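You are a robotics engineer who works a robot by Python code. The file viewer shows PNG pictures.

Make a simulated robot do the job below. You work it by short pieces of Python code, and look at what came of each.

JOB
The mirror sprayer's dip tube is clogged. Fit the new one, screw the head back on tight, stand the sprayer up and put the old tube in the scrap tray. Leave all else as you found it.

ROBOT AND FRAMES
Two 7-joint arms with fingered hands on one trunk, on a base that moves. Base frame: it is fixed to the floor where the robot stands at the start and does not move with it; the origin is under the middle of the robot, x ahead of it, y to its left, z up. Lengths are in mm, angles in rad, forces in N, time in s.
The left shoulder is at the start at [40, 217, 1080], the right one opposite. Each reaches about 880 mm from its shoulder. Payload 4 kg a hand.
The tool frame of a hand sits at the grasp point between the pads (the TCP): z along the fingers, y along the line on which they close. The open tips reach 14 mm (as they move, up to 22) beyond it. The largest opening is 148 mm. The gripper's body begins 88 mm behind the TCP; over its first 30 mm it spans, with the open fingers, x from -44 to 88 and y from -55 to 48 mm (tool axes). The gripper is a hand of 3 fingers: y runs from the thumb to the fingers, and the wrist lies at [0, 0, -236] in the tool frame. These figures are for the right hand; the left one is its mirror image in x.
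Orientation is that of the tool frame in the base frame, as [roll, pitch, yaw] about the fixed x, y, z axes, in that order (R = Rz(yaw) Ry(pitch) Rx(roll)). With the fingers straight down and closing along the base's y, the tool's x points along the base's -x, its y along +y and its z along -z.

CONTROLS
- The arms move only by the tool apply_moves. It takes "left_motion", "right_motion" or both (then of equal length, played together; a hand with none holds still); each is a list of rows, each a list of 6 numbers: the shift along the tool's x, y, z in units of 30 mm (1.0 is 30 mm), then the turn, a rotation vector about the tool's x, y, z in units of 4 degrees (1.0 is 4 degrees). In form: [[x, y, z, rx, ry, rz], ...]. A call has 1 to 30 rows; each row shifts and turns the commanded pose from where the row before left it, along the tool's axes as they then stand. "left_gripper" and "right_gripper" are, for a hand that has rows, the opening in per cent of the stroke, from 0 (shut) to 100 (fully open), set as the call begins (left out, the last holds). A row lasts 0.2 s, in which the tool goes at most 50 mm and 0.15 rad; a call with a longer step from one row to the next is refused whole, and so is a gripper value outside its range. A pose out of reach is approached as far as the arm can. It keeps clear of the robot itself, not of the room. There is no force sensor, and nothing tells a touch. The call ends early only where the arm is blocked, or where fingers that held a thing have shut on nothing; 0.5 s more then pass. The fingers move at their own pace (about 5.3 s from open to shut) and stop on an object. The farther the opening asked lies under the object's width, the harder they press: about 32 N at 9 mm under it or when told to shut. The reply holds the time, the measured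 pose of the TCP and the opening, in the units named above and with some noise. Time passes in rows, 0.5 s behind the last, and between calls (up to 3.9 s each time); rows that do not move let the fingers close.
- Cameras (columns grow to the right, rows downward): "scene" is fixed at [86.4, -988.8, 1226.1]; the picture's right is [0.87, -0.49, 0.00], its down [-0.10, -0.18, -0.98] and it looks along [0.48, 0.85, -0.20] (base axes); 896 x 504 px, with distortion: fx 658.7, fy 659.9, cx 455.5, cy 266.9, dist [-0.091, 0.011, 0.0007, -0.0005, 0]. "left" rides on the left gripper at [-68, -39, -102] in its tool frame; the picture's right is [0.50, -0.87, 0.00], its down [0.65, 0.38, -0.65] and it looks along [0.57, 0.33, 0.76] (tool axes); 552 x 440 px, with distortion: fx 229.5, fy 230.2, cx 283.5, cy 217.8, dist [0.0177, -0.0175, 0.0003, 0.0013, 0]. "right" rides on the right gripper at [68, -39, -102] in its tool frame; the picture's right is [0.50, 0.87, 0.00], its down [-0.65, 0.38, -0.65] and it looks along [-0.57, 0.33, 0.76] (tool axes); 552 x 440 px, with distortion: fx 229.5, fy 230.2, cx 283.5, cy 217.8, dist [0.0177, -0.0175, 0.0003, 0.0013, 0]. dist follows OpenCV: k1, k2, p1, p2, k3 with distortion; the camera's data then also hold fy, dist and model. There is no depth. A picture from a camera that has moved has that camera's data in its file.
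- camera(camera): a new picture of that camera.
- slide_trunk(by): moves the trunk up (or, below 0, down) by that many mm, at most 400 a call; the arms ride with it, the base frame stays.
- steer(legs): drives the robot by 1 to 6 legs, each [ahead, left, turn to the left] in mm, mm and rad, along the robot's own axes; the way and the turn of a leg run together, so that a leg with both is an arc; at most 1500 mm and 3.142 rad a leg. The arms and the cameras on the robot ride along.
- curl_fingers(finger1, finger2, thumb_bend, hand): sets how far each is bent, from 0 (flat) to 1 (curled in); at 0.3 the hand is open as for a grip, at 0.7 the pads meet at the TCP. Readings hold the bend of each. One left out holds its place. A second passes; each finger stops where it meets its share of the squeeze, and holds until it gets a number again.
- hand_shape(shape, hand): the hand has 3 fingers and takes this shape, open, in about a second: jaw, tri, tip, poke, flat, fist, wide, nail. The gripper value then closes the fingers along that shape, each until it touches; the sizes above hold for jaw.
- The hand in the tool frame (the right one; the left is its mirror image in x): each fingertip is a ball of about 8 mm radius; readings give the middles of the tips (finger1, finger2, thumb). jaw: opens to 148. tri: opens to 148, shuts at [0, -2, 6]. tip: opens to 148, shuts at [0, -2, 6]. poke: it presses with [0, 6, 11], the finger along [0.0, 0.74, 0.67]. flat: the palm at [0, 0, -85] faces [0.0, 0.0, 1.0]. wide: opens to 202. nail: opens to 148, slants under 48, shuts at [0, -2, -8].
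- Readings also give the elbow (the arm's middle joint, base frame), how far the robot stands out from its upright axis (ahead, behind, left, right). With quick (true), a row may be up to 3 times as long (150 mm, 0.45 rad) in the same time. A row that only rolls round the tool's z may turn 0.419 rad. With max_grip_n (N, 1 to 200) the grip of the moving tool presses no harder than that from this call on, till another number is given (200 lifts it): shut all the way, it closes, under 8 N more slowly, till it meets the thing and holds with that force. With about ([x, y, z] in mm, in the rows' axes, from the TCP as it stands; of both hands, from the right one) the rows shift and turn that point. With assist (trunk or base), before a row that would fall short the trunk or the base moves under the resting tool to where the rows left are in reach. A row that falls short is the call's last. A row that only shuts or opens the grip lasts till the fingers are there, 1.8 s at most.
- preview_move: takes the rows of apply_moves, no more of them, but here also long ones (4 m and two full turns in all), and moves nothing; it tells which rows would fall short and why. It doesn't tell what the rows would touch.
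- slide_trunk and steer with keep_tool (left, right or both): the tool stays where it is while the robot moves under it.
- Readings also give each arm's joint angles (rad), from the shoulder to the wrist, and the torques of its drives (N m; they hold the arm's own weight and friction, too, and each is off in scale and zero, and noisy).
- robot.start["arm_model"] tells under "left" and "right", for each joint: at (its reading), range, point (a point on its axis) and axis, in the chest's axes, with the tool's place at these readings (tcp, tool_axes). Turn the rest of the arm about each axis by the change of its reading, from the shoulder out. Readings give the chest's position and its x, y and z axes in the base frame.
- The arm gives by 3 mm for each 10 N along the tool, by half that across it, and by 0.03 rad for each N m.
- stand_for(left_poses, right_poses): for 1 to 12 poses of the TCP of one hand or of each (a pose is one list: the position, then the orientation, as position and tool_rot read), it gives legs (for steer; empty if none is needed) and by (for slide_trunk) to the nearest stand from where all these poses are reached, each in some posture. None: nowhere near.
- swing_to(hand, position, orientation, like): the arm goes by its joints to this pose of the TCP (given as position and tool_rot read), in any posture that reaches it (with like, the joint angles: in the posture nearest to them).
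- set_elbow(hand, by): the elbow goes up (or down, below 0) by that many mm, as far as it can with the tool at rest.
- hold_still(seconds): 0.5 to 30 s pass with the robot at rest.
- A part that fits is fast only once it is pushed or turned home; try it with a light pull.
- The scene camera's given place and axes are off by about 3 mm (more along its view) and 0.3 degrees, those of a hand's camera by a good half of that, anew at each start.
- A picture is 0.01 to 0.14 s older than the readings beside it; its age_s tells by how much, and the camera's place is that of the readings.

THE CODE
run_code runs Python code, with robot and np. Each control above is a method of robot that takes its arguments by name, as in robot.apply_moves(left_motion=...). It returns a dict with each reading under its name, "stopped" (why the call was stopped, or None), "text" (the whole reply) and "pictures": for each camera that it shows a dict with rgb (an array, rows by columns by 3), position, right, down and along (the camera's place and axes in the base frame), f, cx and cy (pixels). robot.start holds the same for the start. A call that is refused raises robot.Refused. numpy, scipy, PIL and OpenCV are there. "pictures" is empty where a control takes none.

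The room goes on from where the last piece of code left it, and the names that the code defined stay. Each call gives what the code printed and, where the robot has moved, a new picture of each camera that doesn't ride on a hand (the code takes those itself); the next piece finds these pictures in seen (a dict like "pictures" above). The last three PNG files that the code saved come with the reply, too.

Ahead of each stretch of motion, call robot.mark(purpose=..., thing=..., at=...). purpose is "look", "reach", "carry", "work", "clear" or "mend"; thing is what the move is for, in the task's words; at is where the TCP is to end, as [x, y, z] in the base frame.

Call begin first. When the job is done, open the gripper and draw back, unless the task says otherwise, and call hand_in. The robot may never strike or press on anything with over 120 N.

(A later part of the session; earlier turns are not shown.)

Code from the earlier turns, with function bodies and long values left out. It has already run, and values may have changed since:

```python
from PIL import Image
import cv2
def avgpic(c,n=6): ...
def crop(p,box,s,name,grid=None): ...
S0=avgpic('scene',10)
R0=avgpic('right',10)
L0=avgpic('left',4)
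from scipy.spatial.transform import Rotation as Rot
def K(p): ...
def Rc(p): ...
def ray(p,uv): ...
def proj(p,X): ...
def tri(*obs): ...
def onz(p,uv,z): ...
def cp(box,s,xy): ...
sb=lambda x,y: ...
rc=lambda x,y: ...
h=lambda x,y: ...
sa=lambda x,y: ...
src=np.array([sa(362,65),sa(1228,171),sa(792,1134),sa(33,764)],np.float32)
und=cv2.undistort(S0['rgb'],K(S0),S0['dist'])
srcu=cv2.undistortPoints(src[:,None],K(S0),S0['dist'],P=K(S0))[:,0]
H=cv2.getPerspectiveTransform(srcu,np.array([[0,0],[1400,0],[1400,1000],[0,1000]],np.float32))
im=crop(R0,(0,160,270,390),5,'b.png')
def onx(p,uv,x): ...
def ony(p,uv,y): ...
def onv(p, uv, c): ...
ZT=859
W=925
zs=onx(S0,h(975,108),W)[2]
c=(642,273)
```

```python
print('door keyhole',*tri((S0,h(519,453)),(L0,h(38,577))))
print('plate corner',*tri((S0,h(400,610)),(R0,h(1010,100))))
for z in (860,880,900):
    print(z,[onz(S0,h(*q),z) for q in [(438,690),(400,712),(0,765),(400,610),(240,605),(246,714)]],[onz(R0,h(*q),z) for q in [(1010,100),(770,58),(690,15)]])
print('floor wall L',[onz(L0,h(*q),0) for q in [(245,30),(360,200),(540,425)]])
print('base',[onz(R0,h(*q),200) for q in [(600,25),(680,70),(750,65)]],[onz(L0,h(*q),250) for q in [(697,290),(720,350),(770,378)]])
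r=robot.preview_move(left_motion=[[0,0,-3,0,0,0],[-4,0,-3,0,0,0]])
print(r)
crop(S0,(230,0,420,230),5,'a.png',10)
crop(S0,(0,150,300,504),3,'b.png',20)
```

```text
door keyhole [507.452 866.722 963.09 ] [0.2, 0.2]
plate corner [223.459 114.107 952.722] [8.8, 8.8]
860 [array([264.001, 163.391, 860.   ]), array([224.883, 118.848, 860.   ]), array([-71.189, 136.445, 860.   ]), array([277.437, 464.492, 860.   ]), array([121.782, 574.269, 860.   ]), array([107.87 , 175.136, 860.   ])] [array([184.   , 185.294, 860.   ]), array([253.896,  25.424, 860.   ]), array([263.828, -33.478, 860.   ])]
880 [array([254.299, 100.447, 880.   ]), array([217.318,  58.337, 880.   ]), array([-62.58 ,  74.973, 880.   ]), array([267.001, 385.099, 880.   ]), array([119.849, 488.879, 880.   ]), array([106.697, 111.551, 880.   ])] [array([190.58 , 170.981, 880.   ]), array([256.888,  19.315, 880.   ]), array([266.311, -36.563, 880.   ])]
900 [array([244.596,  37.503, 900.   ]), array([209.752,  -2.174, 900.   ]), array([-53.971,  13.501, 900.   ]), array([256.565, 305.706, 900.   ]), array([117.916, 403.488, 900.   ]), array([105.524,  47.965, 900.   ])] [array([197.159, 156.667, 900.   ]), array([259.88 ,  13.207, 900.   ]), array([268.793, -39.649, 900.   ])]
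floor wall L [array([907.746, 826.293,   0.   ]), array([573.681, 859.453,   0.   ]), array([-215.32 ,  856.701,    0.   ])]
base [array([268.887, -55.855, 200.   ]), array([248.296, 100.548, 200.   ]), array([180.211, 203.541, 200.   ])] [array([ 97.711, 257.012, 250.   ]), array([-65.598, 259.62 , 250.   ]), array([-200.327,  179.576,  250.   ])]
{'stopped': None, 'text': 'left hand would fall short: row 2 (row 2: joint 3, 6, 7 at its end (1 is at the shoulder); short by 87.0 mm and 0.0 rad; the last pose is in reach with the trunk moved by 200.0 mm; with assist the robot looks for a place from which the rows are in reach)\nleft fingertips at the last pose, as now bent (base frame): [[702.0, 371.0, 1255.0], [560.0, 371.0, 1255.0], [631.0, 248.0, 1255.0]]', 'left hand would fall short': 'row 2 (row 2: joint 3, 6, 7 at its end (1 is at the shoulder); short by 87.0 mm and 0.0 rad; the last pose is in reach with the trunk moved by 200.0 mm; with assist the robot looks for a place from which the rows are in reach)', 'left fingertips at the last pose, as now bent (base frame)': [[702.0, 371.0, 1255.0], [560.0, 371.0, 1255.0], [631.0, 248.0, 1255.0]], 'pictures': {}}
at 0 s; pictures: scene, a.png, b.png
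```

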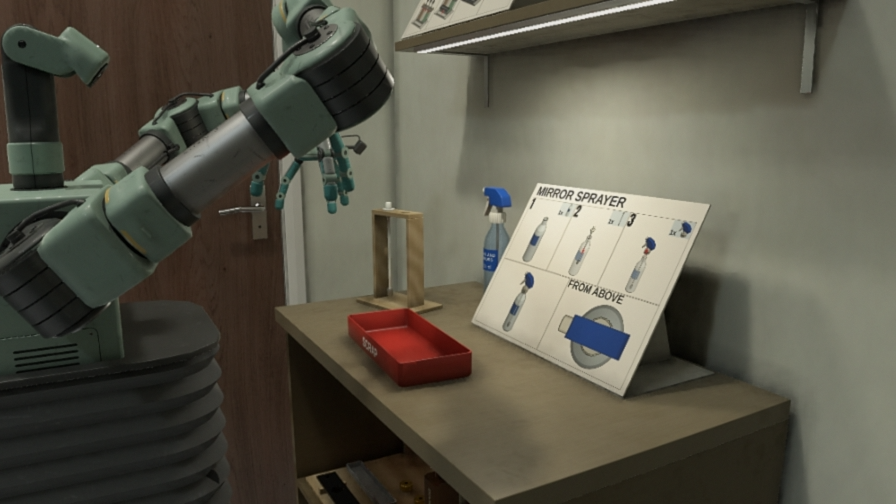

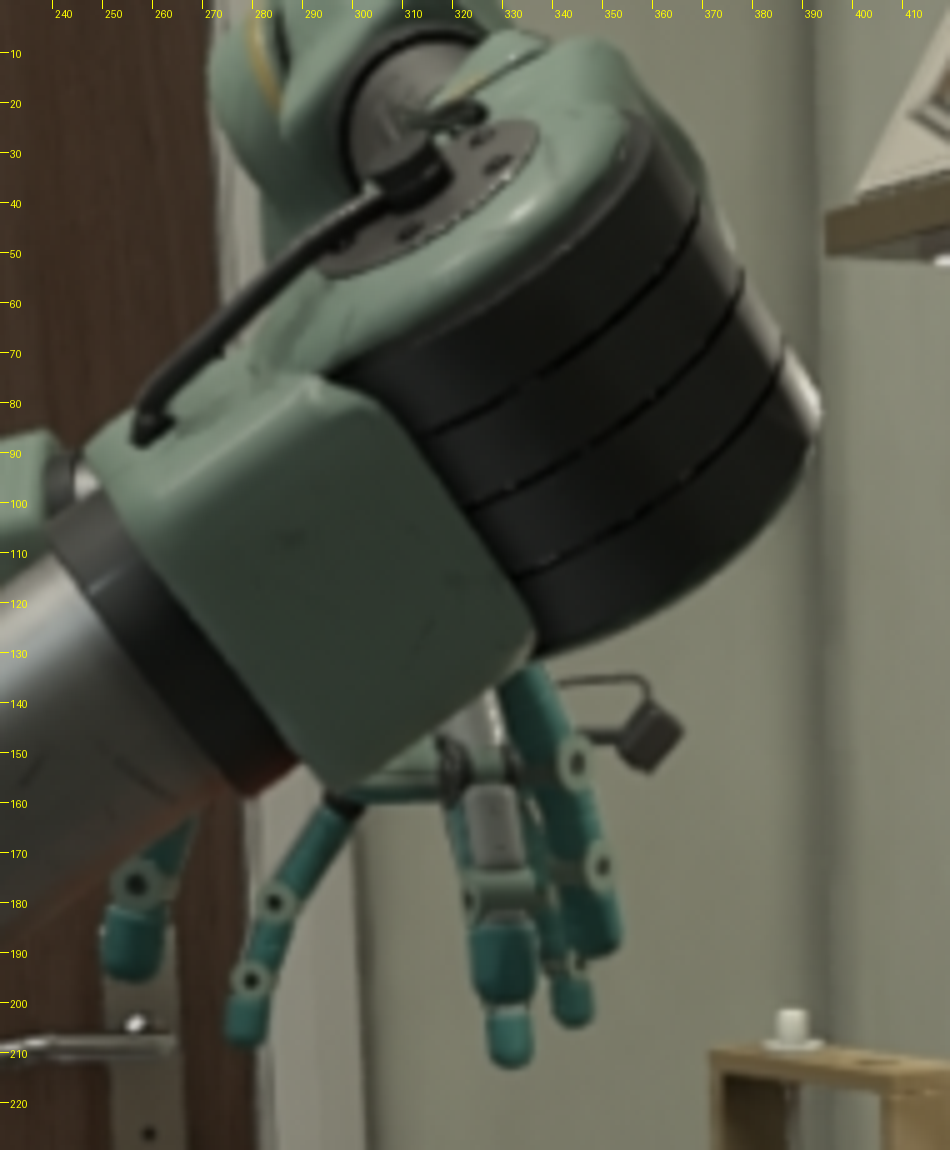

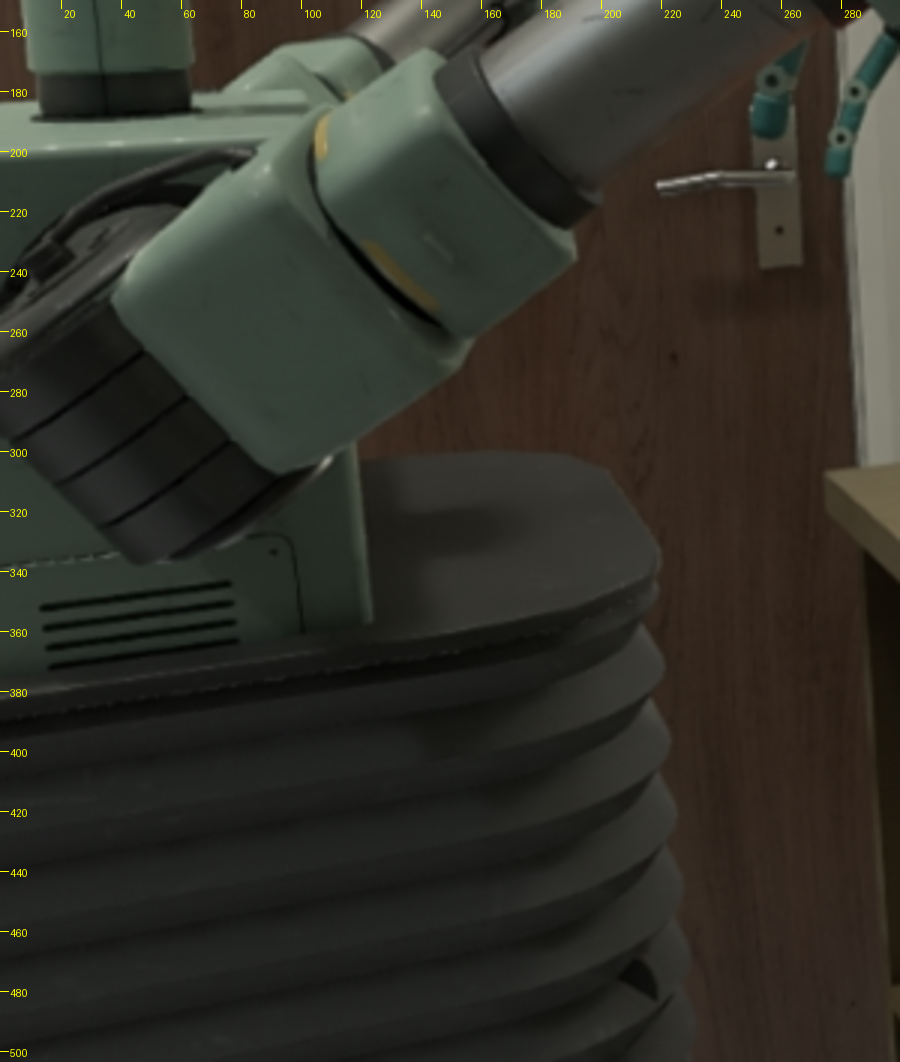

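```python
AM=robot.start['arm_model']
def rodr(a,t):
    a=a/np.linalg.norm(a);Kx=np.array([[0,-a[2],a[1]],[a[2],0,-a[0]],[-a[1],a[0],0]]);return np.eye(3)+np.sin(t)*Kx+(1-np.cos(t))*Kx@Kx
MD={s:dict(at=np.array(AM[s]['at']),rng=np.array(AM[s]['range']),pt=np.array(AM[s]['point']),ax=np.array(AM[s]['axis']),tcp=np.array(AM[s]['tcp']),R=np.array(AM[s]['tool_axes']).T) for s in AM}
def fk(s,q):
    m=MD[s];R=np.eye(3);t=np.zeros(3);pts=[];axs=[]
    for i in range(7):
        pts.append(R@m['pt'][i]+t);axs.append(R@m['ax'][i])
        Ri=rodr(m['ax'][i],q[i]-m['at'][i]);t=t+R@(m['pt'][i]-Ri@m['pt'][i]);R=R@Ri
    return R@m['tcp']+t,R@m['R'],np.array(pts),np.array(axs)
def Rz(d): return Rot.from_euler('z',d,degrees=True).as_matrix()
def Ry(d): return Rot.from_euler('y',d,degrees=True).as_matrix()
def Rx(d): return Rot.from_euler('x',d,degrees=True).as_matrix()
def chest(bx,by,hd,dz): return np.array([bx,by,0])+Rz(hd)@np.array([5.8,1.1,1079.6+dz]),Rz(hd)
def rv(R): return Rot.from_matrix(R).as_rotvec()
def ik(s,p,R,ch,q0,it=60,center=0.0):
    m=MD[s];pc=ch[1].T@(np.array(p)-ch[0]);Rcx=ch[1].T@R;q=np.array(q0,float)
    for k in range(it):
        t,Rt,pts,axs=fk(s,q);e=np.r_[(pc-t)/300,rv(Rcx@Rt.T)]
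        if np.linalg.norm(e)<1e-3 and (k>0 or not center):break
        J=np.r_[np.cross(axs,t-pts).T/300,axs.T];free=np.ones(7)
        for _ in range(3):
            Jf=J*free;Ji=Jf.T@np.linalg.inv(Jf@Jf.T+1e-3*np.eye(6));dq=Ji@e
            if center and k==0:
                u=(q-m['rng'].mean(1))/(np.diff(m['rng'])[:,0]/2);dq+=(np.diag(free)-Ji@Jf)@(-center*u**3)
            bad=((q<=m['rng'][:,0]+1e-6)&(dq<0))|((q>=m['rng'][:,1]-1e-6)&(dq>0))
            if not bad.any():break
            free[bad]=0
        n=np.abs(dq).max();q=np.clip(q+dq*min(1,0.4/max(n,1e-9)),m['rng'][:,0],m['rng'][:,1])
    t,Rt,pts,axs=fk(s,q)
    return q,np.linalg.norm(np.r_[(pc-t)/300,rv(Rcx@Rt.T)]),pts@ch[1].T+ch[0]
def marg(s,q): m=MD[s];return np.minimum(q-m['rng'][:,0],m['rng'][:,1]-q)
DOWN=np.diag([-1.,1,-1])
def down(yaw): return Rz(yaw)@DOWN
def side(yaw,pitch): return Rz(yaw)@Ry(pitch)@np.array([[0,0,1.],[0,1,0],[-1,0,0]])
rng=np.random.default_rng(0)
def sols(s,p,R,ch,n=30):
    out=[];m=MD[s]
    for i in range(n):
        q,e,pts=ik(s,p,R,ch,rng.uniform(m['rng'][:,0],m['rng'][:,1]))
        if e<3e-3: out.append((q,pts))
    out.sort(key=lambda o:(np.sign(o[0][5]),o[1][3][2]));return out
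def show(s,p,R,ch,n=20):
    for q,pts in sols(s,p,R,ch,n): print('  ',q.round(2),'m',marg(s,q).min().round(2),'elb',pts[3].round(),'wr',pts[5].round())
ch=chest(90,200,0,220)
print('L fetch hi');show('left',(832,150,950),side(12,8),ch)
print('L fetch lo');show('left',(832,150,950),side(12,8),chest(0,0,0,0))
print('L hold');show('left',(500,180,950),side(-70,8),ch)
print('R head');show('right',(500,180,1094),down(0),ch)
print('R new hi');show('right',(642,273,1270),down(0),ch)
print('R put');show('right',(640,30,917),down(0),ch)
```

```text
L fetch hi
L fetch lo
   [ 0.93 -0.33  0.22  1.09 -0.56 -0.67  2.03] m 0.07 elb [338. 103. 897.] wr [604. 102. 983.]
   [ 0.98  0.03 -0.52  1.09 -0.23 -1.01  2.73] m 0.27 elb [361. 213. 902.] wr [604. 101. 983.]
   [ 0.94 -0.37  0.3   1.09 -0.58 -0.63  1.96] m 0.03 elb [336.  93. 902.] wr [604. 101. 983.]
   [ 0.94 -0.38  0.33  1.09 -0.58 -0.62  1.93] m 0.02 elb [336.  90. 904.] wr [604. 102. 983.]
   [ 0.94 -0.38  0.33  1.09 -0.58 -0.61  1.93] m 0.02 elb [336.  89. 904.] wr [604. 101. 983.]
   [ 0.95 -0.39  0.35  1.09 -0.59 -0.61  1.91] m 0.01 elb [336.  87. 905.] wr [604. 101. 983.]
   [ 1.09  0.15 -0.85  1.09 -0.06 -1.11  3.  ] m 0.0 elb [373. 250. 930.] wr [604. 101. 983.]
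   [ 1.59  0.23 -2.    1.09  0.49 -1.19 -2.47] m 0.53 elb [ 403.  273. 1076.] wr [604. 101. 983.]
   [ 0.97  0.   -0.46  1.09  2.36  0.98 -0.99] m 0.4 elb [358. 204. 898.] wr [604. 102. 983.]
L hold
   [-0.05  0.   -0.06  1.9   1.73 -1.45  0.77] m 0.4 elb [146. 416. 935.] wr [420. 399. 983.]
   [ 0.02 -0.4   0.37  1.9   1.79 -2.12  0.89] m 0.0 elb [167. 284. 961.] wr [420. 399. 983.]
   [ 0.6   0.73 -1.38  1.89 -2.81 -0.1  -1.11] m 0.05 elb [ 301.  639. 1064.] wr [420. 399. 983.]
   [ 0.78  0.74 -1.64  1.89 -1.85 -0.25 -1.93] m 0.62 elb [ 335.  641. 1094.] wr [420. 399. 983.]
   [ 1.21  0.6  -2.27  1.9  -1.33 -0.78 -1.94] m 0.29 elb [ 418.  605. 1172.] wr [420. 399. 983.]
   [ 1.33  0.49 -2.49  1.9  -1.18 -1.01 -1.85] m 0.07 elb [ 447.  573. 1200.] wr [420. 399. 983.]
   [-0.    0.24 -0.32  1.9  -2.    1.07 -3.  ] m 0.0 elb [161. 496. 944.] wr [420. 399. 983.]
   [ 0.02 -0.4   0.37  1.9  -2.8   2.12  2.58] m 0.0 elb [166. 284. 961.] wr [420. 399. 983.]
   [ 0.51  0.71 -1.24  1.9  -0.75  0.12  2.96] m 0.05 elb [ 284.  634. 1048.] wr [420. 399. 983.]
   [ 0.56  0.72 -1.32  1.9  -0.21  0.09  2.45] m 0.55 elb [ 294.  637. 1057.] wr [420. 399. 983.]
   [ 0.59  0.73 -1.37  1.9   0.24  0.1   2.02] m 0.62 elb [ 300.  639. 1063.] wr [420. 399. 983.]
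   [ 0.82  0.74 -1.69  1.9   1.22  0.29  1.04] m 0.62 elb [ 341.  640. 1100.] wr [420. 399. 983.]
   [ 1.37  0.45 -2.57  1.89  1.42  1.1   0.73] m 0.0 elb [ 456.  559. 1209.] wr [420. 399. 983.]
R head
   [ 1.36  0.26 -1.22  1.94  2.46 -2.48  1.03] m 0.38 elb [ 486.  -83. 1238.] wr [ 500.  180. 1330.]
   [ 1.37  0.27 -1.23  1.94  2.44 -2.45  1.01] m 0.42 elb [ 486.  -85. 1241.] wr [ 500.  180. 1330.]
   [ 2.25  0.06 -2.35  1.94  2.41 -0.91  0.01] m 0.22 elb [ 428.  -17. 1515.] wr [ 500.  180. 1330.]
   [ 2.32 -0.02 -2.45  1.94  2.53 -0.79 -0.15] m 0.12 elb [ 413.    9. 1533.] wr [ 500.  180. 1330.]
   [ 1.42  0.28 -1.29  1.94 -2.49  2.35  2.33] m 0.37 elb [ 487.  -89. 1255.] wr [ 500.  180. 1330.]
   [ 1.46  0.29 -1.34  1.94 -2.41  2.26  2.4 ] m 0.45 elb [ 488.  -92. 1268.] wr [ 500.  180. 1330.]
R new hi
   [ 1.77 -0.21 -1.03  0.74  2.57 -2.8   0.62] m 0.06 elb [ 472.   86. 1385.] wr [ 642.  273. 1506.]
   [ 2.01 -0.17 -1.75  0.74  2.8  -2.14  0.08] m 0.06 elb [ 454.   75. 1449.] wr [ 642.  273. 1506.]
   [ 2.25 -0.32 -2.55  0.74 -2.85 -1.81 -0.37] m 0.01 elb [ 412.  114. 1496.] wr [ 642.  273. 1506.]
   [ 1.87 -0.17 -1.36  0.74 -2.41  2.44  1.6 ] m 0.23 elb [ 467.   75. 1414.] wr [ 642.  273. 1506.]
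   [ 2.07 -0.19 -1.92  0.74 -1.61  2.04  1.75] m 0.22 elb [ 446.   79. 1462.] wr [ 642.  273. 1506.]
   [ 2.15 -0.23 -2.16  0.74 -1.3   1.93  1.74] m 0.18 elb [ 433.   89. 1479.] wr [ 642.  273. 1506.]
   [ 2.21 -0.28 -2.4   0.74 -1.01  1.85  1.68] m 0.12 elb [ 420.  104. 1491.] wr [ 642.  273. 1506.]
R put
   [ 0.72  0.12 -0.35  1.41  1.64 -2.85  0.07] m 0.01 elb [ 394.  -52. 1048.] wr [ 640.   30. 1153.]
   [ 0.74 -0.37  0.41  1.41  0.49 -2.62 -0.84] m 0.04 elb [ 385.  103. 1065.] wr [ 640.   30. 1153.]
   [ 0.85  0.34 -0.74  1.41  1.7  -2.41 -0.  ] m 0.45 elb [ 412. -117. 1087.] wr [ 640.   30. 1153.]
   [ 1.34  0.51 -1.67  1.41  1.88 -1.59 -0.17] m 0.89 elb [ 456. -168. 1223.] wr [ 640.   30. 1153.]
   [ 0.7  -0.24  0.21  1.41  1.5   2.85  0.11] m 0.02 elb [ 384.   66. 1048.] wr [ 640.   30. 1153.]
   [ 0.7  -0.25  0.21  1.41  1.5   2.84  0.11] m 0.02 elb [ 384.   67. 1048.] wr [ 640.   30. 1153.]
   [ 0.7  -0.25  0.22  1.41  1.49  2.83  0.11] m 0.03 elb [ 384.   69. 1049.] wr [ 640.   30. 1153.]
at 0 s; pictures: none, as the robot has not moved
```

```python
def rotv(v): return Rot.from_rotvec(v).as_matrix()
def lean(az,deg): # tilt the up-axis toward azimuth az
    return rotv(np.radians(deg)*np.array([-np.sin(np.radians(az)),np.cos(np.radians(az)),0]))
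def LS(yaw,pitch=10): return side(yaw,pitch)@Rz(60)
# quick geometric margins (joints 1-4 and wrist bend) over the elbow circle
def geo(s,p,zdir,ch):
    sg=1 if s=='left' else -1
    w=ch[1].T@(np.array(p)-236*zdir-ch[0]);z=ch[1].T@zdir;sh=MD[s]['pt'][1]
    a=np.linalg.norm(MD[s]['pt'][3]-sh);b=np.linalg.norm(MD[s]['pt'][5]-MD[s]['pt'][3]);d=np.linalg.norm(w-sh)
    if d>a+b-1:return -1
    u=(w-sh)/d;l=(a*a-b*b+d*d)/2/d;r=np.sqrt(a*a-l*l)
    dn=np.array([0,0,-1.])+u*u[2];dn/=np.linalg.norm(dn);out=np.cross(u,dn)*sg
    q4=np.pi-np.arccos((a*a+b*b-d*d)/2/a/b);best=-1
    for ph in np.radians(np.arange(20,125,7)):
        e=sh+l*u+r*(np.cos(ph)*dn+np.sin(ph)*out)
        q2=np.arcsin(sg*(e-sh)[1]/a);bend=np.arccos((w-e)@z/b)
        cl=1
        for X in [sh+(e-sh)*t for t in(.6,.8,1)]+[e+(w-e)*t for t in(.3,.6,1)]:
            dd=np.array([max(abs(X[0])-150,0),max(abs(X[1])-100,0)]);hd=max(np.linalg.norm(dd)-75,0)
            cl=min(cl,(np.hypot(hd,max(X[2]+130,0))-55)/100)
        best=max(best,min(q2+.4,q4-.45,2.5-q4,2.06-bend,cl))
    return best
WP=np.array([520,170.])
dz_=np.array([0,0,-1.])
keys=[('left',(830,138,950),LS(8)[:,2]),('left',(510,165,950),LS(-70)[:,2]),('left',(600,110,985),LS(5)[:,2]),('left',(550,130,985),LS(-35)[:,2]),('right',(*WP,1062),dz_),('right',(*WP,1262),dz_),('right',(642,273,1070),dz_),
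 ('right',np.array([642,273,1056])+lean(215,6)@[0,0,212],lean(215,6)@dz_),('right',(650,40,917),dz_)]
res=[]
for bx in (0,30,60,90,110):
  for by in range(0,260,40):
    for hd in (-10,0,10,20):
      for dz in (0,60,120,180,240):
        ch=chest(bx,by,hd,dz);m=[geo(*k,ch) for k in keys];res.append((min(m),bx,by,hd,dz,np.round(m,2)))
res.sort(key=lambda r:-r[0])
for r in res[:12]:print(r)
print()
res.sort(key=lambda r:-min(r[5][[1,4,5,6,7,8]]))
for r in res[:8]:print(r)
print()
res.sort(key=lambda r:-min(r[5][[0,1,2,3]]))
for r in res[:8]:print(r)
```

```text
(np.float64(-0.06243250130422667), 60, 240, -10, 180, array([-0.06,  0.68,  0.16,  0.05,  0.52,  0.41, -0.06, -0.06,  0.34]))
(np.float64(-0.07110646611540687), 90, 40, 20, 180, array([ 0.  ,  1.  , -0.07,  0.45,  0.62,  0.45,  0.22,  0.2 ,  0.89]))
(np.float64(-0.0792243483369342), 60, 160, 0, 180, array([ 0.02,  0.78,  0.22,  0.14,  0.53,  0.42, -0.08, -0.07,  0.56]))
(np.float64(-0.08010074530657463), 110, 160, 20, 0, array([-0.08,  0.54,  0.01,  0.31,  0.57,  0.05,  0.4 , -0.02,  0.79]))
(np.float64(-0.08608873386469838), 90, 120, 0, 180, array([ 0.3 ,  0.69, -0.07, -0.09,  0.43,  0.39, -0.04, -0.02,  0.63]))
(np.float64(-0.08608873386469838), 90, 120, 0, 240, array([-0.02,  0.87, -0.07, -0.09,  0.43,  0.41, -0.04,  0.09,  0.59]))
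(np.float64(-0.09868822510702045), 90, 80, 10, 180, array([ 0.15,  0.84, -0.1 ,  0.15,  0.53,  0.44,  0.11,  0.1 ,  0.76]))
(np.float64(-0.0989463927589469), 110, 240, 10, 0, array([-0.1 ,  0.43, -0.06,  0.24,  0.57,  0.05,  0.4 ,  0.01,  0.76]))
(np.float64(-0.11765800721502337), 90, 200, 10, 60, array([-0.04,  0.56, -0.12, -0.06,  0.67,  0.2 ,  0.44,  0.13,  0.83]))
(np.float64(-0.12223693294232078), 110, 0, 20, 180, array([ 0.15,  1.  , -0.12,  0.49,  0.51,  0.43,  0.05,  0.04,  0.82]))
(np.float64(-0.12868041236130204), 90, 240, 0, 60, array([ 0.09,  0.45,  0.05, -0.13,  0.65,  0.18,  0.32, -0.08,  0.79]))
(np.float64(-0.14781292019766817), 60, 160, 10, 120, array([-0.15,  0.77,  0.08,  0.27,  0.69,  0.32,  0.27,  0.04,  0.83]))

(-1, 90, 240, 10, 240, array([-1.  ,  0.62, -0.17, -0.16,  0.58,  0.64,  0.61,  0.63,  0.88]))
(-1, 60, 160, 20, 240, array([-1.  ,  0.57, -0.08,  0.31,  0.68,  0.62,  0.61,  0.59,  0.88]))
(-1, 60, 240, 10, 240, array([-1.  ,  0.57, -0.16,  0.13,  0.7 ,  0.62,  0.58,  0.6 ,  0.73]))
(-1, 90, 160, 20, 240, array([-1.  ,  0.63, -0.27,  0.03,  0.57,  0.64,  0.64,  0.62,  1.  ]))
(-1, 110, 120, 20, 240, array([-1.  ,  0.83, -0.51, -0.02,  0.6 ,  0.64,  0.55,  0.57,  0.98]))
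(-1, 90, 120, 20, 240, array([-1.  ,  0.78, -0.31,  0.17,  0.66,  0.62,  0.54,  0.56,  0.99]))
(-1, 110, 200, 10, 240, array([-1.  ,  0.63, -0.33, -0.29,  0.58,  0.64,  0.53,  0.57,  0.97]))
(-1, 90, 200, 10, 240, array([-1.  ,  0.79, -0.15, -0.09,  0.65,  0.63,  0.51,  0.55,  0.87]))

(-1, 30, 0, 0, 120, array([ 0.47,  0.87,  0.53,  0.44,  0.03, -1.  , -1.  , -1.  , -0.08]))
(-1, 0, 0, -10, 120, array([ 0.53,  0.87,  0.51,  0.42, -1.  , -1.  , -1.  , -1.  , -1.  ]))
(-1, 0, 40, -10, 120, array([ 0.47,  0.81,  0.56,  0.41, -0.18, -1.  , -1.  , -1.  , -1.  ]))
(-1, 30, 0, 10, 0, array([ 0.41,  0.83,  0.49,  0.41,  0.21, -1.  , -1.  , -1.  ,  0.32]))
(-1, 30, 40, 0, 120, array([ 0.41,  0.82,  0.48,  0.43,  0.16, -0.19, -1.  , -1.  ,  0.12]))
(-1, 0, 0, 0, 60, array([ 0.4 ,  0.88,  0.55,  0.44, -0.1 , -1.  , -1.  , -1.  , -1.  ]))
(-1, 30, 80, -10, 180, array([ 0.4 ,  0.8 ,  0.41,  0.46,  0.06, -0.05, -1.  , -1.  , -1.  ]))
(-1, 0, 0, 0, 0, array([ 0.49,  0.81,  0.48,  0.39, -1.  , -1.  , -1.  , -1.  , -1.  ]))
at 0 s; pictures: none, as the robot has not moved
```

```python
from scipy.interpolate import PchipInterpolator, CubicSpline
from scipy.spatial.transform import RotationSpline, Slerp
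ST=dict(robot.start)
def upd(r):
    global ST
    if 'left_position' in r: ST=dict(r)
    return r
def pose(s): return np.array(ST[s+'_position'],float),Rot.from_euler('xyz',ST[s+'_tool_rot']).as_matrix()
def chnow():
    M=np.array(ST['chest axes']).T;u,s_,vt=np.linalg.svd(M);return np.array(ST['chest position']),u@vt
def path(wps,v=35,w=0.13,n=None,ease=True,smooth=0.12):
    P_=np.array([p for p,R in wps],float);Rs=Rot.from_matrix([R for p,R in wps])
    d=np.maximum(np.linalg.norm(np.diff(P_,axis=0),axis=1)/v,(Rs[:-1].inv()*Rs[1:]).magnitude()/w)+1e-6
    t=np.r_[0,np.cumsum(d)];T=t[-1]
    fp=PchipInterpolator(t,P_);fr=Slerp(t,Rs)
    N=n or max(1,int(np.ceil(T))+(2 if ease and T>1.5 else 0))
    while True:
        wt=np.ones(N)
        if ease and N>=3: wt[0]=wt[-1]=.4
        if ease and N>=6: wt[1]=wt[-2]=.75
        u=np.clip(np.r_[0,np.cumsum(wt)]/wt.sum()*T,0,T)
        out=list(zip(fp(u),fr(u).as_matrix()));r=np.array(torows(out))
        if n or (np.linalg.norm(r[:,:3],axis=1).max()*30<49 and np.radians(np.linalg.norm(r[:,3:],axis=1).max()*4)<.148): return out
        N+=1
def torows(ps):
    return [list(map(float,np.r_[a[1].T@(b[0]-a[0])/30,np.degrees(rv(a[1].T@b[1]))/4])) for a,b in zip(ps[:-1],ps[1:])]
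def box(c,hs,R=np.eye(3)): return (np.array(c,float),np.array(hs,float),R)
ENV={'table':box((667,-58,840),(250,428,19)),'wall':box((970,0,1000),(50,2000,1000)),'shelf':box((818,-55,1500),(107,435,110)),
 'stand':box((650,249,960),(20,60,101),Rz(16.5)),'standbase':box((650,249,863),(48,86,5),Rz(16.5)),'spigot':box((642,273,1070),(12,12,9)),
 'tray':box((527,-43,879),(62,140,21),Rz(-4.5)),'board':box((788,-155,993),(3,209,152),Ry(30.1))}
def bd(b,X):
    d=np.abs((X-b[0])@b[2])-b[1];return np.linalg.norm(np.maximum(d,0),axis=1)+np.minimum(d.max(1),0)
def handsph(s,Rf):
    sg=-1 if s=='left' else 1;S=[]
    for a in (30,150,270):
        u=np.array([np.cos(np.radians(a)),np.sin(np.radians(a)),0])
        for r,z,rr in [(Rf,12,9),(Rf,-14,11),(max(Rf-10,45),-45,12),(40,-70,12),(35,-88,13)]:S.append([*(u*r+[0,0,z]),rr])
    S+= [[0,0,-125,45],[0,0,-160,45],[0,0,-200,50],[0,0,-236,58],[sg*74,-42.5,-109,17],[sg*66,-38,-128,9]]
    return np.array(S)
def clear(s,ps,Rf,extra=None,skip=()):
    S=handsph(s,Rf)
    if extra is not None:S=np.r_[S,extra]
    o={}
    for i,(p,R) in enumerate(ps):
        X=S[:,:3]@R.T+p
        for k,b in ENV.items():
            if k in skip:continue
            d=bd(b,X)-S[:,3]
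            if k not in o or d.min()<o[k][0]:o[k]=(int(d.min()),i,int(d.argmin()))
    return {k:v for k,v in o.items() if v[0]<80}
def sim(s,ps,q=None,ch=None,pr=3):
    q=np.array(ST[s+'_joint angles']) if q is None else q;ch=ch or chnow()
    for i,(p,R) in enumerate(ps):
        c=ch[i] if isinstance(ch,list) else ch
        q,e,pts=ik(s,p,R,c,q,center=0.25)
        if pr and (i%pr==0 or e>4e-3 or i==len(ps)-1):print(i,q.round(2),'m',marg(s,q).min().round(2),'e',e.round(3),'elb',pts[3].round())
    return q
def prev(s,ps):
    r=robot.preview_move(**{s+'_motion':torows(ps)});print(r['text']);return r
print(robot.camera(camera='left').keys())
ps=path([pose('left'),((520,170,1040),side(4,45)@Rz(33)),((610,80,992),LS(8)),((690,95,975),LS(8)),((760,125,963),LS(8)),((830,138,950),LS(8))])
print(len(ps),clear('left',ps,66));q=sim('left',ps);prev('left',ps)
print(ps[-1][0]+np.array(ST['left_fingertips'])@ps[-1][1].T)
for p_,R_ in [((830,138,950),LS(8)),((610,80,992),LS(8)),((510,165,970),LS(-60))]:
    print(p_);show('left',p_,R_,chnow(),30)
```

```text
dict_keys(['stopped', 'text', 'taken', 'pictures'])
23 {'table': (23, 22, 10), 'wall': (54, 22, 5), 'stand': (18, 18, 1), 'standbase': (71, 22, 15), 'spigot': (43, 4, 5), 'tray': (25, 15, 11), 'board': (13, 22, 19)}
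0 [ 2.24  0.77 -1.94  1.37 -1.93  2.22 -1.8 ] m 0.63 e 0.001 elb [ 269.  450. 1247.]
3 [ 2.22  0.79 -1.83  1.69 -1.97  2.   -1.52] m 0.74 e 0.0 elb [ 266.  457. 1242.]
6 [ 2.18  0.76 -1.78  2.04 -2.18  1.79 -1.21] m 0.47 e 0.0 elb [ 278.  448. 1238.]
9 [ 2.16  0.63 -1.88  2.28 -2.57  1.75 -0.96] m 0.23 e 0.0 elb [ 306.  409. 1246.]
12 [ 2.3   0.16 -2.36  2.24 -2.86  1.65 -0.52] m 0.0 e 0.0 elb [ 326.  255. 1307.]
13 [ 2.36 -0.07 -2.57  2.17 -2.86  1.52 -0.29] m 0.0 e 0.013 elb [ 314.  173. 1321.]
14 [ 2.31 -0.13 -2.57  2.06 -2.86  1.58 -0.39] m 0.0 e 0.081 elb [ 325.  153. 1303.]
15 [ 2.25 -0.11 -2.57  1.96 -2.86  1.55 -0.47] m 0.0 e 0.109 elb [ 338.  160. 1288.]
16 [ 2.18 -0.06 -2.57  1.82 -2.86  1.46 -0.53] m 0.0 e 0.119 elb [ 353.  177. 1269.]
17 [ 2.12 -0.02 -2.57  1.69 -2.86  1.37 -0.58] m 0.0 e 0.123 elb [ 365.  192. 1249.]
18 [ 2.06  0.02 -2.57  1.57 -2.86  1.27 -0.61] m 0.0 e 0.124 elb [ 375.  207. 1231.]
19 [ 2.    0.04 -2.57  1.43 -2.86  1.17 -0.64] m 0.0 e 0.117 elb [ 384.  216. 1210.]
20 [ 1.93  0.05 -2.57  1.28 -2.86  1.06 -0.64] m 0.0 e 0.097 elb [ 393.  218. 1184.]
21 [ 1.86  0.04 -2.57  1.14 -2.86  0.97 -0.64] m 0.0 e 0.075 elb [ 399.  216. 1161.]
22 [ 1.83  0.04 -2.57  1.06 -2.86  0.93 -0.64] m 0.0 e 0.061 elb [ 401.  213. 1148.]
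left hand would fall short: row 14, 15, 17, 18, 20 (row 14: joint 3, 5 at its end (1 is at the shoulder); short by 22.0 mm and 0.122 rad; another posture of the arm reaches the last pose; with assist the robot looks for a place from which the rows are in reach)
left fingertips at the last pose, as now bent (base frame): [[852.0, 99.0, 1019.0], [822.0, 219.0, 949.0], [827.0, 95.0, 879.0]]
[[ 853.282   99.942 1018.467]
 [ 824.693  220.223  948.814]
 [ 828.773   96.535  878.706]]
(830, 138, 950)
   [ 0.92 -0.16 -0.11  1.13 -0.28 -0.86  1.18] m 0.24 elb [346. 154. 886.] wr [600. 106. 991.]
   [ 0.93 -0.09 -0.25  1.13 -0.22 -0.91  1.32] m 0.31 elb [350. 177. 888.] wr [600. 106. 991.]
   [ 0.93 -0.33  0.21  1.13 -0.37 -0.73  0.85] m 0.07 elb [337. 105. 896.] wr [600. 106. 991.]
   [ 1.23  0.26 -1.18  1.13  0.18 -1.13  2.14] m 0.66 elb [385. 283. 971.] wr [600. 106. 991.]
   [ 1.66  0.22 -2.12  1.13  0.53 -1.1   2.8 ] m 0.2 elb [ 403.  273. 1098.] wr [600. 106. 991.]
   [ 1.42  0.29 -1.58  1.13  2.85  1.15 -1.34] m 0.01 elb [ 395.  293. 1025.] wr [600. 106. 991.]
   [ 1.43  0.29 -1.6   1.13  2.86  1.15 -1.33] m 0.0 elb [ 396.  293. 1028.] wr [600. 106. 991.]
   [ 1.43  0.29 -1.6   1.13  2.86  1.15 -1.33] m 0.0 elb [ 396.  293. 1028.] wr [600. 106. 991.]
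(610, 80, 992)
   [ 0.5  -0.4  -0.27  2.09 -0.19 -1.5   1.05] m 0.0 elb [226.  67. 801.] wr [ 380.   48. 1033.]
   [ 0.5  -0.4  -0.27  2.09 -0.2  -1.5   1.05] m 0.0 elb [225.  66. 801.] wr [ 380.   48. 1033.]
   [ 0.89  0.21 -0.91  2.09  0.38 -2.14  2.17] m 0.42 elb [335. 269. 868.] wr [ 380.   48. 1033.]
   [ 1.33  0.38 -1.44  2.09  0.82 -2.33  2.86] m 0.14 elb [382. 325. 999.] wr [ 380.   48. 1033.]
   [ 1.72  0.34 -1.91  2.09  1.05 -2.25 -3.  ] m 0.0 elb [ 392.  312. 1121.] wr [ 380.   48. 1033.]
   [ 1.01  0.28 -1.06  2.09  2.08  2.22 -2.35] m 0.42 elb [352. 293. 902.] wr [ 380.   48. 1033.]
   [ 1.01  0.28 -1.06  2.09  2.08  2.23 -2.35] m 0.42 elb [352. 293. 902.] wr [ 380.   48. 1033.]
   [ 1.2   0.36 -1.3   2.09  2.17  2.31 -2.15] m 0.42 elb [373. 318. 961.] wr [ 380.   48. 1033.]
   [ 1.29  0.38 -1.4   2.09  2.22  2.33 -2.05] m 0.42 elb [379. 323. 987.] wr [ 380.   48. 1033.]
   [ 1.54  0.38 -1.7   2.09  2.41  2.31 -1.73] m 0.42 elb [ 391.  325. 1066.] wr [ 380.   48. 1033.]
(510, 165, 970)
   [ 0.49  0.86 -0.26  2.06  1.94 -0.96  0.29] m 0.45 elb [181. 489. 878.] wr [ 394.  366. 1011.]
   [ 0.51  0.91 -0.32  2.06  1.95 -0.88  0.25] m 0.45 elb [179. 499. 892.] wr [ 394.  366. 1011.]
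   [ 0.53  0.94 -0.37  2.06  1.96 -0.83  0.23] m 0.45 elb [178. 506. 901.] wr [ 394.  366. 1011.]
   [ 0.6   1.02 -0.51  2.06  2.   -0.7   0.15] m 0.45 elb [177. 521. 928.] wr [ 394.  366. 1011.]
   [ 1.65  1.21 -1.91  2.06 -2.83 -0.23 -1.38] m 0.03 elb [ 195.  549. 1082.] wr [ 394.  366. 1011.]
   [-1.15  2.01  0.77  2.06 -2.09 -0.37 -2.  ] m 0.0 elb [ 210.  538. 1133.] wr [ 394.  366. 1011.]
   [ 0.44  0.6   0.01  2.06 -1.97  1.36  2.81] m 0.19 elb [197. 424. 822.] wr [ 394.  366. 1011.]
   [ 0.46  0.77 -0.15  2.06 -1.8   1.1   2.89] m 0.11 elb [185. 467. 855.] wr [ 394.  366. 1011.]
   [ 0.46  0.8  -0.18  2.06 -1.78  1.06  2.9 ] m 0.1 elb [184. 474. 862.] wr [ 394.  366. 1011.]
   [ 0.59  1.01 -0.49  2.06 -1.52  0.72  2.93] m 0.07 elb [177. 519. 924.] wr [ 394.  366. 1011.]
   [ 0.9   1.18 -0.97  2.06 -1.15  0.42  2.8 ] m 0.2 elb [180. 544. 993.] wr [ 394.  366. 1011.]
   [ 1.79  1.19 -2.09  2.06  0.5   0.26  1.33] m 0.45 elb [ 200.  546. 1100.] wr [ 394.  366. 1011.]
   [-1.13  2.02  0.74  2.06  0.88  0.38  0.93] m 0.02 elb [ 211.  537. 1136.] wr [ 394.  366. 1011.]
   [-1.12  2.03  0.73  2.06  0.9   0.39  0.91] m 0.03 elb [ 212.  536. 1138.] wr [ 394.  366. 1011.]
   [ 2.01 -0.17  2.39  2.06  0.66  2.86 -0.44] m 0.0 elb [ 380.  175. 1214.] wr [ 394.  366. 1011.]
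   [ 2.01 -0.17  2.4   2.06  0.66  2.86 -0.44] m 0.01 elb [ 380.  175. 1214.] wr [ 394.  366. 1011.]
   [ 2.11 -0.04  2.55  2.06  0.96  2.38 -0.11] m 0.01 elb [ 368.  218. 1246.] wr [ 394.  366. 1011.]
at 0 s; pictures: scene
```

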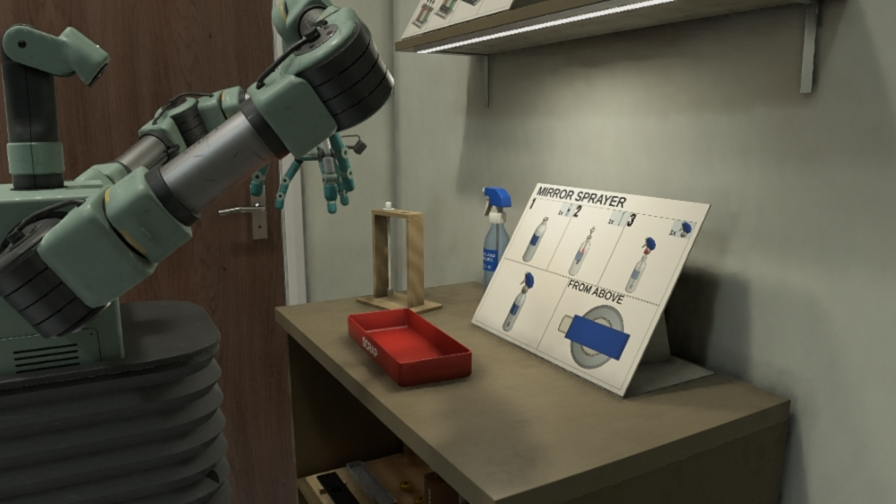

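```python
def fetchpath(p0,pit,y0=8):
    return path([p0,((520,175,1050),side(-8,52)@Rz(33)),((610,88,1000),LS(-3,pit+14)),((690,95,978),LS(4,pit+6)),((760,125,966),LS(y0,pit)),((830,138,950),LS(y0,pit))])
for dz in (0,-60,-120,-180):
    for pit in (10,15,20):
        ps=fetchpath(pose('left'),pit);ch=chest(0,0,0,dz);q=np.array(ST['left_joint angles']);mm=9;ee=0
        for i,(p,R) in enumerate(ps):
            q,e,pts=ik('left',p,R,ch,q,center=.25)
            if i>3: mm=min(mm,marg('left',q).min());ee=max(ee,e)
        print(dz,pit,round(mm,2),round(ee,3),q.round(2),pts[3].round())
print(clear('left',fetchpath(pose('left'),15),66))
```

```text
0 10 0.0 0.113 [ 1.82  0.04 -2.57  1.06 -2.86  0.93 -0.64] [ 401.  213. 1148.]
0 15 0.0 0.047 [ 1.84  0.08 -2.54  1.12 -2.86  0.9  -0.64] [ 399.  228. 1157.]
0 20 0.0 0.0 [ 1.78  0.17 -2.27  1.09 -2.8   0.92 -0.99] [ 401.  257. 1139.]
-60 10 0.0 0.055 [ 1.94  0.07 -2.57  1.16 -2.86  0.93 -0.63] [ 391.  225. 1130.]
-60 15 0.0 0.001 [ 1.88  0.17 -2.31  1.15 -2.83  0.95 -0.94] [ 393.  258. 1114.]
-60 20 0.0 0.001 [ 1.8   0.23 -2.06  1.11 -2.76  1.01 -1.26] [ 396.  275. 1092.]
-120 10 0.0 0.0 [ 1.97  0.17 -2.33  1.17 -2.85  0.97 -0.91] [ 384.  257. 1083.]
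-120 15 0.0 0.001 [ 1.89  0.24 -2.08  1.14 -2.79  1.02 -1.24] [ 388.  276. 1061.]
-120 20 0.08 0.0 [ 1.86  0.24 -1.97  1.08 -2.67  1.04 -1.44] [ 390.  277. 1056.]
-180 10 0.0 0.0 [ 1.96  0.23 -2.08  1.13 -2.81  1.02 -1.23] [ 381.  275. 1026.]
-180 15 0.07 0.0 [ 1.93  0.24 -1.96  1.08 -2.69  1.04 -1.44] [ 383.  276. 1020.]
-180 20 0.22 0.0 [ 1.95  0.22 -1.94  1.   -2.52  1.04 -1.59] [ 382.  268. 1025.]
{'table': (23, 21, 10), 'wall': (50, 21, 5), 'stand': (17, 15, 1), 'spigot': (41, 5, 5), 'tray': (32, 14, 10), 'board': (16, 17, 10)}
at 0 s; pictures: none, as the robot has not moved
```

```python
q0=np.array(ST['left_joint angles'])
for dz in (100,):
  ch=chest(0,0,0,dz)
  for tp,tR in [((610,85,995),LS(4,12)),((560,110,1030),LS(-12,20)),((540,130,1050),LS(-20,25))]:
    for like in ([1.0,.4,-1.3,2,.2,-1.6,2.3],[1.0,.4,-1.3,2,2.2,1.6,-1.8]):
        q1,e,pts=ik('left',tp,tR,ch,like)
        print(tp,q1.round(2),e.round(3),pts[3].round())
        ps=[]
        for t in np.linspace(0,1,11):
            p,R,_,_=fk('left',q0+(q1-q0)*t);ps.append((p+ch[0],R))
        print([tuple(int(v) for v in p) for p,R in ps]);print(clear('left',ps,82))
ch=chest(0,0,0,100)
q1,e,pts=ik('left',(560,110,1030),LS(-12,20),ch,[1.0,.4,-1.3,2,.2,-1.6,2.3])
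ps=path([((560,110,1030),LS(-12,20)),((690,95,978),LS(4,12)),((760,125,964),LS(8)),((830,138,950),LS(8))])
back=path([((830,138,950),LS(8)),((815,136,972),LS(8)),((750,122,980),LS(8)),((660,95,985),LS(0)),((570,110,985),LS(-28)),((510,165,975),LS(-65))])
q=sim('left',ps,q1,ch);print();q=sim('left',back,q,ch,2)
q1,e,pts=ik('left',(560,110,1030),LS(-12,20),ch,[1.0,.4,-1.3,2,2.2,1.6,-1.8]);print()
q=sim('left',ps,q1,ch);print();q=sim('left',back,q,ch,2)
```

```text
(610, 85, 995) [ 0.88  0.39 -1.19  2.04  0.29 -1.92  2.38] 0.0 [317. 331. 969.]
[(508, 329, 1186), (553, 250, 1141), (576, 150, 1113), (581, 51, 1111), (579, -25, 1133), (586, -66, 1163), (606, -71, 1180), (631, -46, 1170), (647, -5, 1126), (641, 40, 1062), (609, 85, 995)]
{'table': (55, 10, 10), 'stand': (20, 2, 5), 'spigot': (44, 1, 5), 'tray': (17, 10, 11)}
(610, 85, 995) [ 0.93  0.41 -1.25  2.04  2.21  1.94 -1.95] 0.0 [326. 336. 983.]
[(508, 329, 1186), (447, 224, 1160), (377, 147, 1179), (328, 106, 1233), (317, 98, 1302), (354, 114, 1357), (428, 139, 1374), (517, 158, 1337), (593, 157, 1249), (629, 132, 1125), (609, 85, 995)]
{'table': (55, 10, 10), 'stand': (27, 10, 0), 'spigot': (62, 9, 0), 'tray': (17, 10, 11)}
(560, 110, 1030) [ 1.    0.66 -1.14  2.34  0.67 -1.77  2.24] 0.0 [ 304.  420. 1027.]
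[(508, 329, 1186), (537, 249, 1145), (546, 152, 1125), (539, 61, 1134), (531, -2, 1165), (536, -33, 1200), (556, -31, 1218), (581, -6, 1204), (596, 29, 1159), (589, 69, 1094), (559, 110, 1030)]
{'stand': (39, 2, 5), 'spigot': (48, 1, 5), 'tray': (50, 10, 10)}
(560, 110, 1030) [ 1.03  0.67 -1.19  2.34  2.72  1.76 -1.95] 0.0 [ 307.  423. 1037.]
[(508, 329, 1186), (436, 221, 1166), (357, 149, 1200), (305, 121, 1272), (300, 131, 1353), (348, 163, 1411), (432, 196, 1420), (524, 213, 1371), (591, 202, 1273), (606, 164, 1149), (559, 110, 1030)]
{'stand': (47, 10, 0), 'spigot': (74, 9, 0), 'tray': (50, 10, 10)}
(540, 130, 1050) [ 1.12  0.83 -1.14  2.4   0.88 -1.57  2.11] 0.001 [ 287.  468. 1077.]
[(508, 329, 1186), (529, 251, 1150), (531, 160, 1138), (521, 78, 1153), (514, 21, 1189), (520, -2, 1226), (541, 1, 1245), (566, 25, 1231), (580, 57, 1184), (572, 92, 1118), (539, 130, 1050)]
{'stand': (52, 10, 0), 'spigot': (55, 1, 5), 'tray': (71, 10, 10)}
(540, 130, 1050) [ 2.2   0.57 -2.56  2.4   2.86  1.22 -0.7 ] 0.0 [ 312.  399. 1347.]
[(508, 329, 1186), (443, 238, 1173), (373, 164, 1196), (322, 110, 1249), (309, 73, 1316), (340, 51, 1372), (406, 40, 1394), (486, 41, 1365), (551, 56, 1286), (574, 86, 1171), (539, 130, 1050)]
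{'stand': (52, 10, 0), 'spigot': (70, 10, 0), 'tray': (71, 10, 10)}
0 [ 0.96  0.65 -1.1   2.34  0.67 -1.77  2.21] m 0.17 e 0.0 elb [ 302.  416. 1018.]
3 [ 0.86  0.48 -1.05  2.07  0.39 -1.67  2.12] m 0.44 e 0.0 elb [307. 362. 974.]
6 [ 0.84  0.3  -0.99  1.65  0.06 -1.44  2.1 ] m 0.7 e 0.0 elb [319. 300. 957.]
9 [ 0.93  0.21 -0.94  1.2  -0.13 -1.08  2.07] m 0.61 e 0.0 elb [343. 270. 981.]
11 [ 0.99  0.14 -0.92  0.95 -0.23 -0.89  2.07] m 0.54 e 0.0 elb [357. 244. 997.]

0 [ 0.98  0.13 -0.89  0.95 -0.25 -0.88  2.04] m 0.53 e 0.001 elb [356. 242. 995.]
2 [ 0.92  0.16 -0.8   1.16 -0.16 -1.02  1.93] m 0.56 e 0.0 elb [345. 253. 979.]
4 [ 0.76  0.18 -0.73  1.51 -0.1  -1.24  1.85] m 0.58 e 0.0 elb [310. 263. 936.]
6 [ 0.63  0.21 -0.71  1.8  -0.03 -1.34  1.76] m 0.61 e 0.0 elb [275. 274. 904.]
8 [ 0.54  0.36 -0.7   2.03  0.13 -1.27  1.64] m 0.48 e 0.0 elb [242. 326. 895.]
10 [ 0.5   0.58 -0.7   2.17  0.32 -1.03  1.53] m 0.35 e 0.0 elb [215. 401. 916.]
12 [ 0.53  0.82 -0.77  2.17  0.49 -0.66  1.35] m 0.34 e 0.0 elb [195. 469. 965.]
14 [ 0.78  1.06 -1.12  2.08  0.73 -0.16  1.02] m 0.44 e 0.0 elb [ 193.  523. 1049.]
16 [ 1.45  1.12 -1.98  1.92  0.56  0.41  1.02] m 0.58 e 0.0 elb [ 223.  533. 1148.]
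17 [ 1.49  1.11 -2.04  1.87  0.43  0.5   1.09] m 0.53 e 0.0 elb [ 226.  532. 1154.]

0 [ 1.04  0.68 -1.2   2.34  2.72  1.76 -1.95] m 0.14 e 0.0 elb [ 308.  424. 1039.]
3 [ 1.01  0.54 -1.25  2.07  2.54  1.69 -1.86] m 0.32 e 0.0 elb [ 325.  379. 1015.]
6 [ 0.98  0.36 -1.21  1.65  2.42  1.51 -1.71] m 0.44 e 0.0 elb [339. 320. 994.]
9 [ 1.    0.25 -1.1   1.2   2.48  1.13 -1.55] m 0.39 e 0.0 elb [ 353.  283. 1000.]
11 [ 1.03  0.17 -1.04  0.95  2.48  0.92 -1.47] m 0.38 e 0.0 elb [ 363.  252. 1009.]

0 [ 1.02  0.16 -1.01  0.95  2.47  0.92 -1.49] m 0.39 e 0.001 elb [ 362.  250. 1006.]
2 [ 1.    0.22 -0.99  1.16  2.49  1.07 -1.64] m 0.37 e 0.0 elb [355. 271. 999.]
4 [ 0.91  0.3  -1.01  1.51  2.4   1.35 -1.78] m 0.46 e 0.0 elb [333. 299. 975.]
6 [ 0.84  0.37 -1.04  1.8   2.37  1.49 -1.87] m 0.49 e 0.0 elb [312. 326. 959.]
8 [ 0.79  0.54 -1.07  2.03  2.5   1.37 -1.85] m 0.36 e 0.0 elb [284. 381. 961.]
10 [ 0.79  0.76 -1.12  2.17  2.71  1.06 -1.71] m 0.15 e 0.0 elb [253. 448. 990.]
12 [ 0.87  0.96 -1.25  2.17  2.86  0.62 -1.5 ] m 0.0 e 0.0 elb [ 227.  499. 1039.]
14 [ 0.98  1.1  -1.38  2.07  2.82  0.13 -1.16] m 0.05 e 0.001 elb [ 205.  528. 1079.]
16 [ 0.84  1.12 -1.16  1.92  2.73 -0.38 -0.87] m 0.13 e 0.0 elb [ 187.  533. 1067.]
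17 [ 0.77  1.1  -1.06  1.87  2.71 -0.51 -0.8 ] m 0.15 e 0.0 elb [ 183.  531. 1057.]
at 0 s; pictures: none, as the robot has not moved
```

```python
def rep(r,sides=('left','right')):
    upd(r);print('t',r.get('clock'),'stopped',r['stopped'],'chest',r.get('chest position'))
    for s in sides:
        print(' ',s,r[s+'_position'],r[s+'_tool_rot'],'gap',r[s+'_finger_gap'],'q',r[s+'_joint angles'],'elb',r[s+'_elbow'])
        print('     tips',r[s+'_fingertips'],'tq',r[s+'_joint torques'])
    ex={k:v for k,v in r.items() if k not in robot.start}
    if ex:print(ex)
    return r
CMD={s:pose(s) for s in ('left','right')}
def go(s,ps,grip=None,quiet=False,**kw):
    rows=torows(ps);k=int(np.ceil(len(rows)/30));n=int(np.ceil(len(rows)/k))
    for i in range(0,len(rows),n):
        a={s+'_motion':rows[i:i+n]}
        if grip is not None and i==0:a[s+'_gripper']=grip
        r=upd(robot.apply_moves(**a,**kw))
        if r['stopped'] or 'short' in r['text']:print('!!',r['text']);break
    CMD[s]=ps[-1];p,R=pose(s)
    if not quiet: rep(r,(s,))
    print('  err',(p-ps[-1][0]).round(1),np.degrees(rv(R@ps[-1][1].T)).round(2));return r
def pic(c,n=4,s=2,name=None):
    p=avgpic(c,n);H,W_=p['rgb'].shape[:2];crop(p,(0,0,W_,H),s,(name or c)+'.png',50);return p
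robot.mark(purpose='reach',thing='mirror sprayer bottle',at=[830,138,950])
rep(robot.slide_trunk(by=100))
ps=path([pose('right'),((385,-175,1160),down(5))])
prev('right',ps)
go('right',ps,grip=55)
R1=pic('right')
```

```text
t 1.9 stopped None chest [5.0, 2.0, 1177.8]
  left [512.8, 331.5, 1177.1] [-3.14, 0.0, -3.142] gap 147.8 q [2.239, 0.777, -1.922, 1.386, -1.941, 2.241, -1.799] elb [266.1, 450.6, 1345.2]
     tips [[-70.7, 40.6, 5.6], [71.2, 41.0, 6.3], [0.3, -82.3, 5.5]] tq [10.21, -4.61, 6.62, -2.51, 0.13, 0.09, -0.19]
  right [380.4, -56.3, 1244.7] [-3.14, -0.004, -3.141] gap 147.7 q [2.175, 0.351, -1.372, 1.677, -1.836, 2.386, 2.155] elb [325.9, -315.1, 1383.0]
     tips [[70.6, 40.7, 5.5], [-71.5, 41.0, 5.9], [-0.1, -82.0, 6.2]] tq [14.53, -0.73, 5.86, -1.71, 0.23, -0.09, -0.1]
every row is in reach
right fingertips at the last pose, as now bent (base frame): [[308.0, -141.0, 1156.0], [450.0, -128.0, 1156.0], [389.0, -257.0, 1156.0]]
t 4.8 stopped None chest [5.8, 0.5, 1177.3]
  right [381.2, -176.1, 1160.7] [3.138, 0.002, -3.062] gap 80.9 q [2.039, 0.714, -1.415, 2.004, -1.878, 2.288, 2.042] elb [302.3, -433.0, 1315.3]
     tips [[42.4, 23.9, 6.1], [-41.9, 23.9, 6.3], [0.9, -48.3, 5.9]] tq [13.9, -3.43, 5.95, -1.27, 0.17, -0.1, -0.08]
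{"right joints allow a turn about the tool's z of": [1.222, -5.061]}
  err [-3.8 -1.1  0.7] [ 0.21 -0.1  -0.44]
at 5 s; pictures: scene, right.png
```

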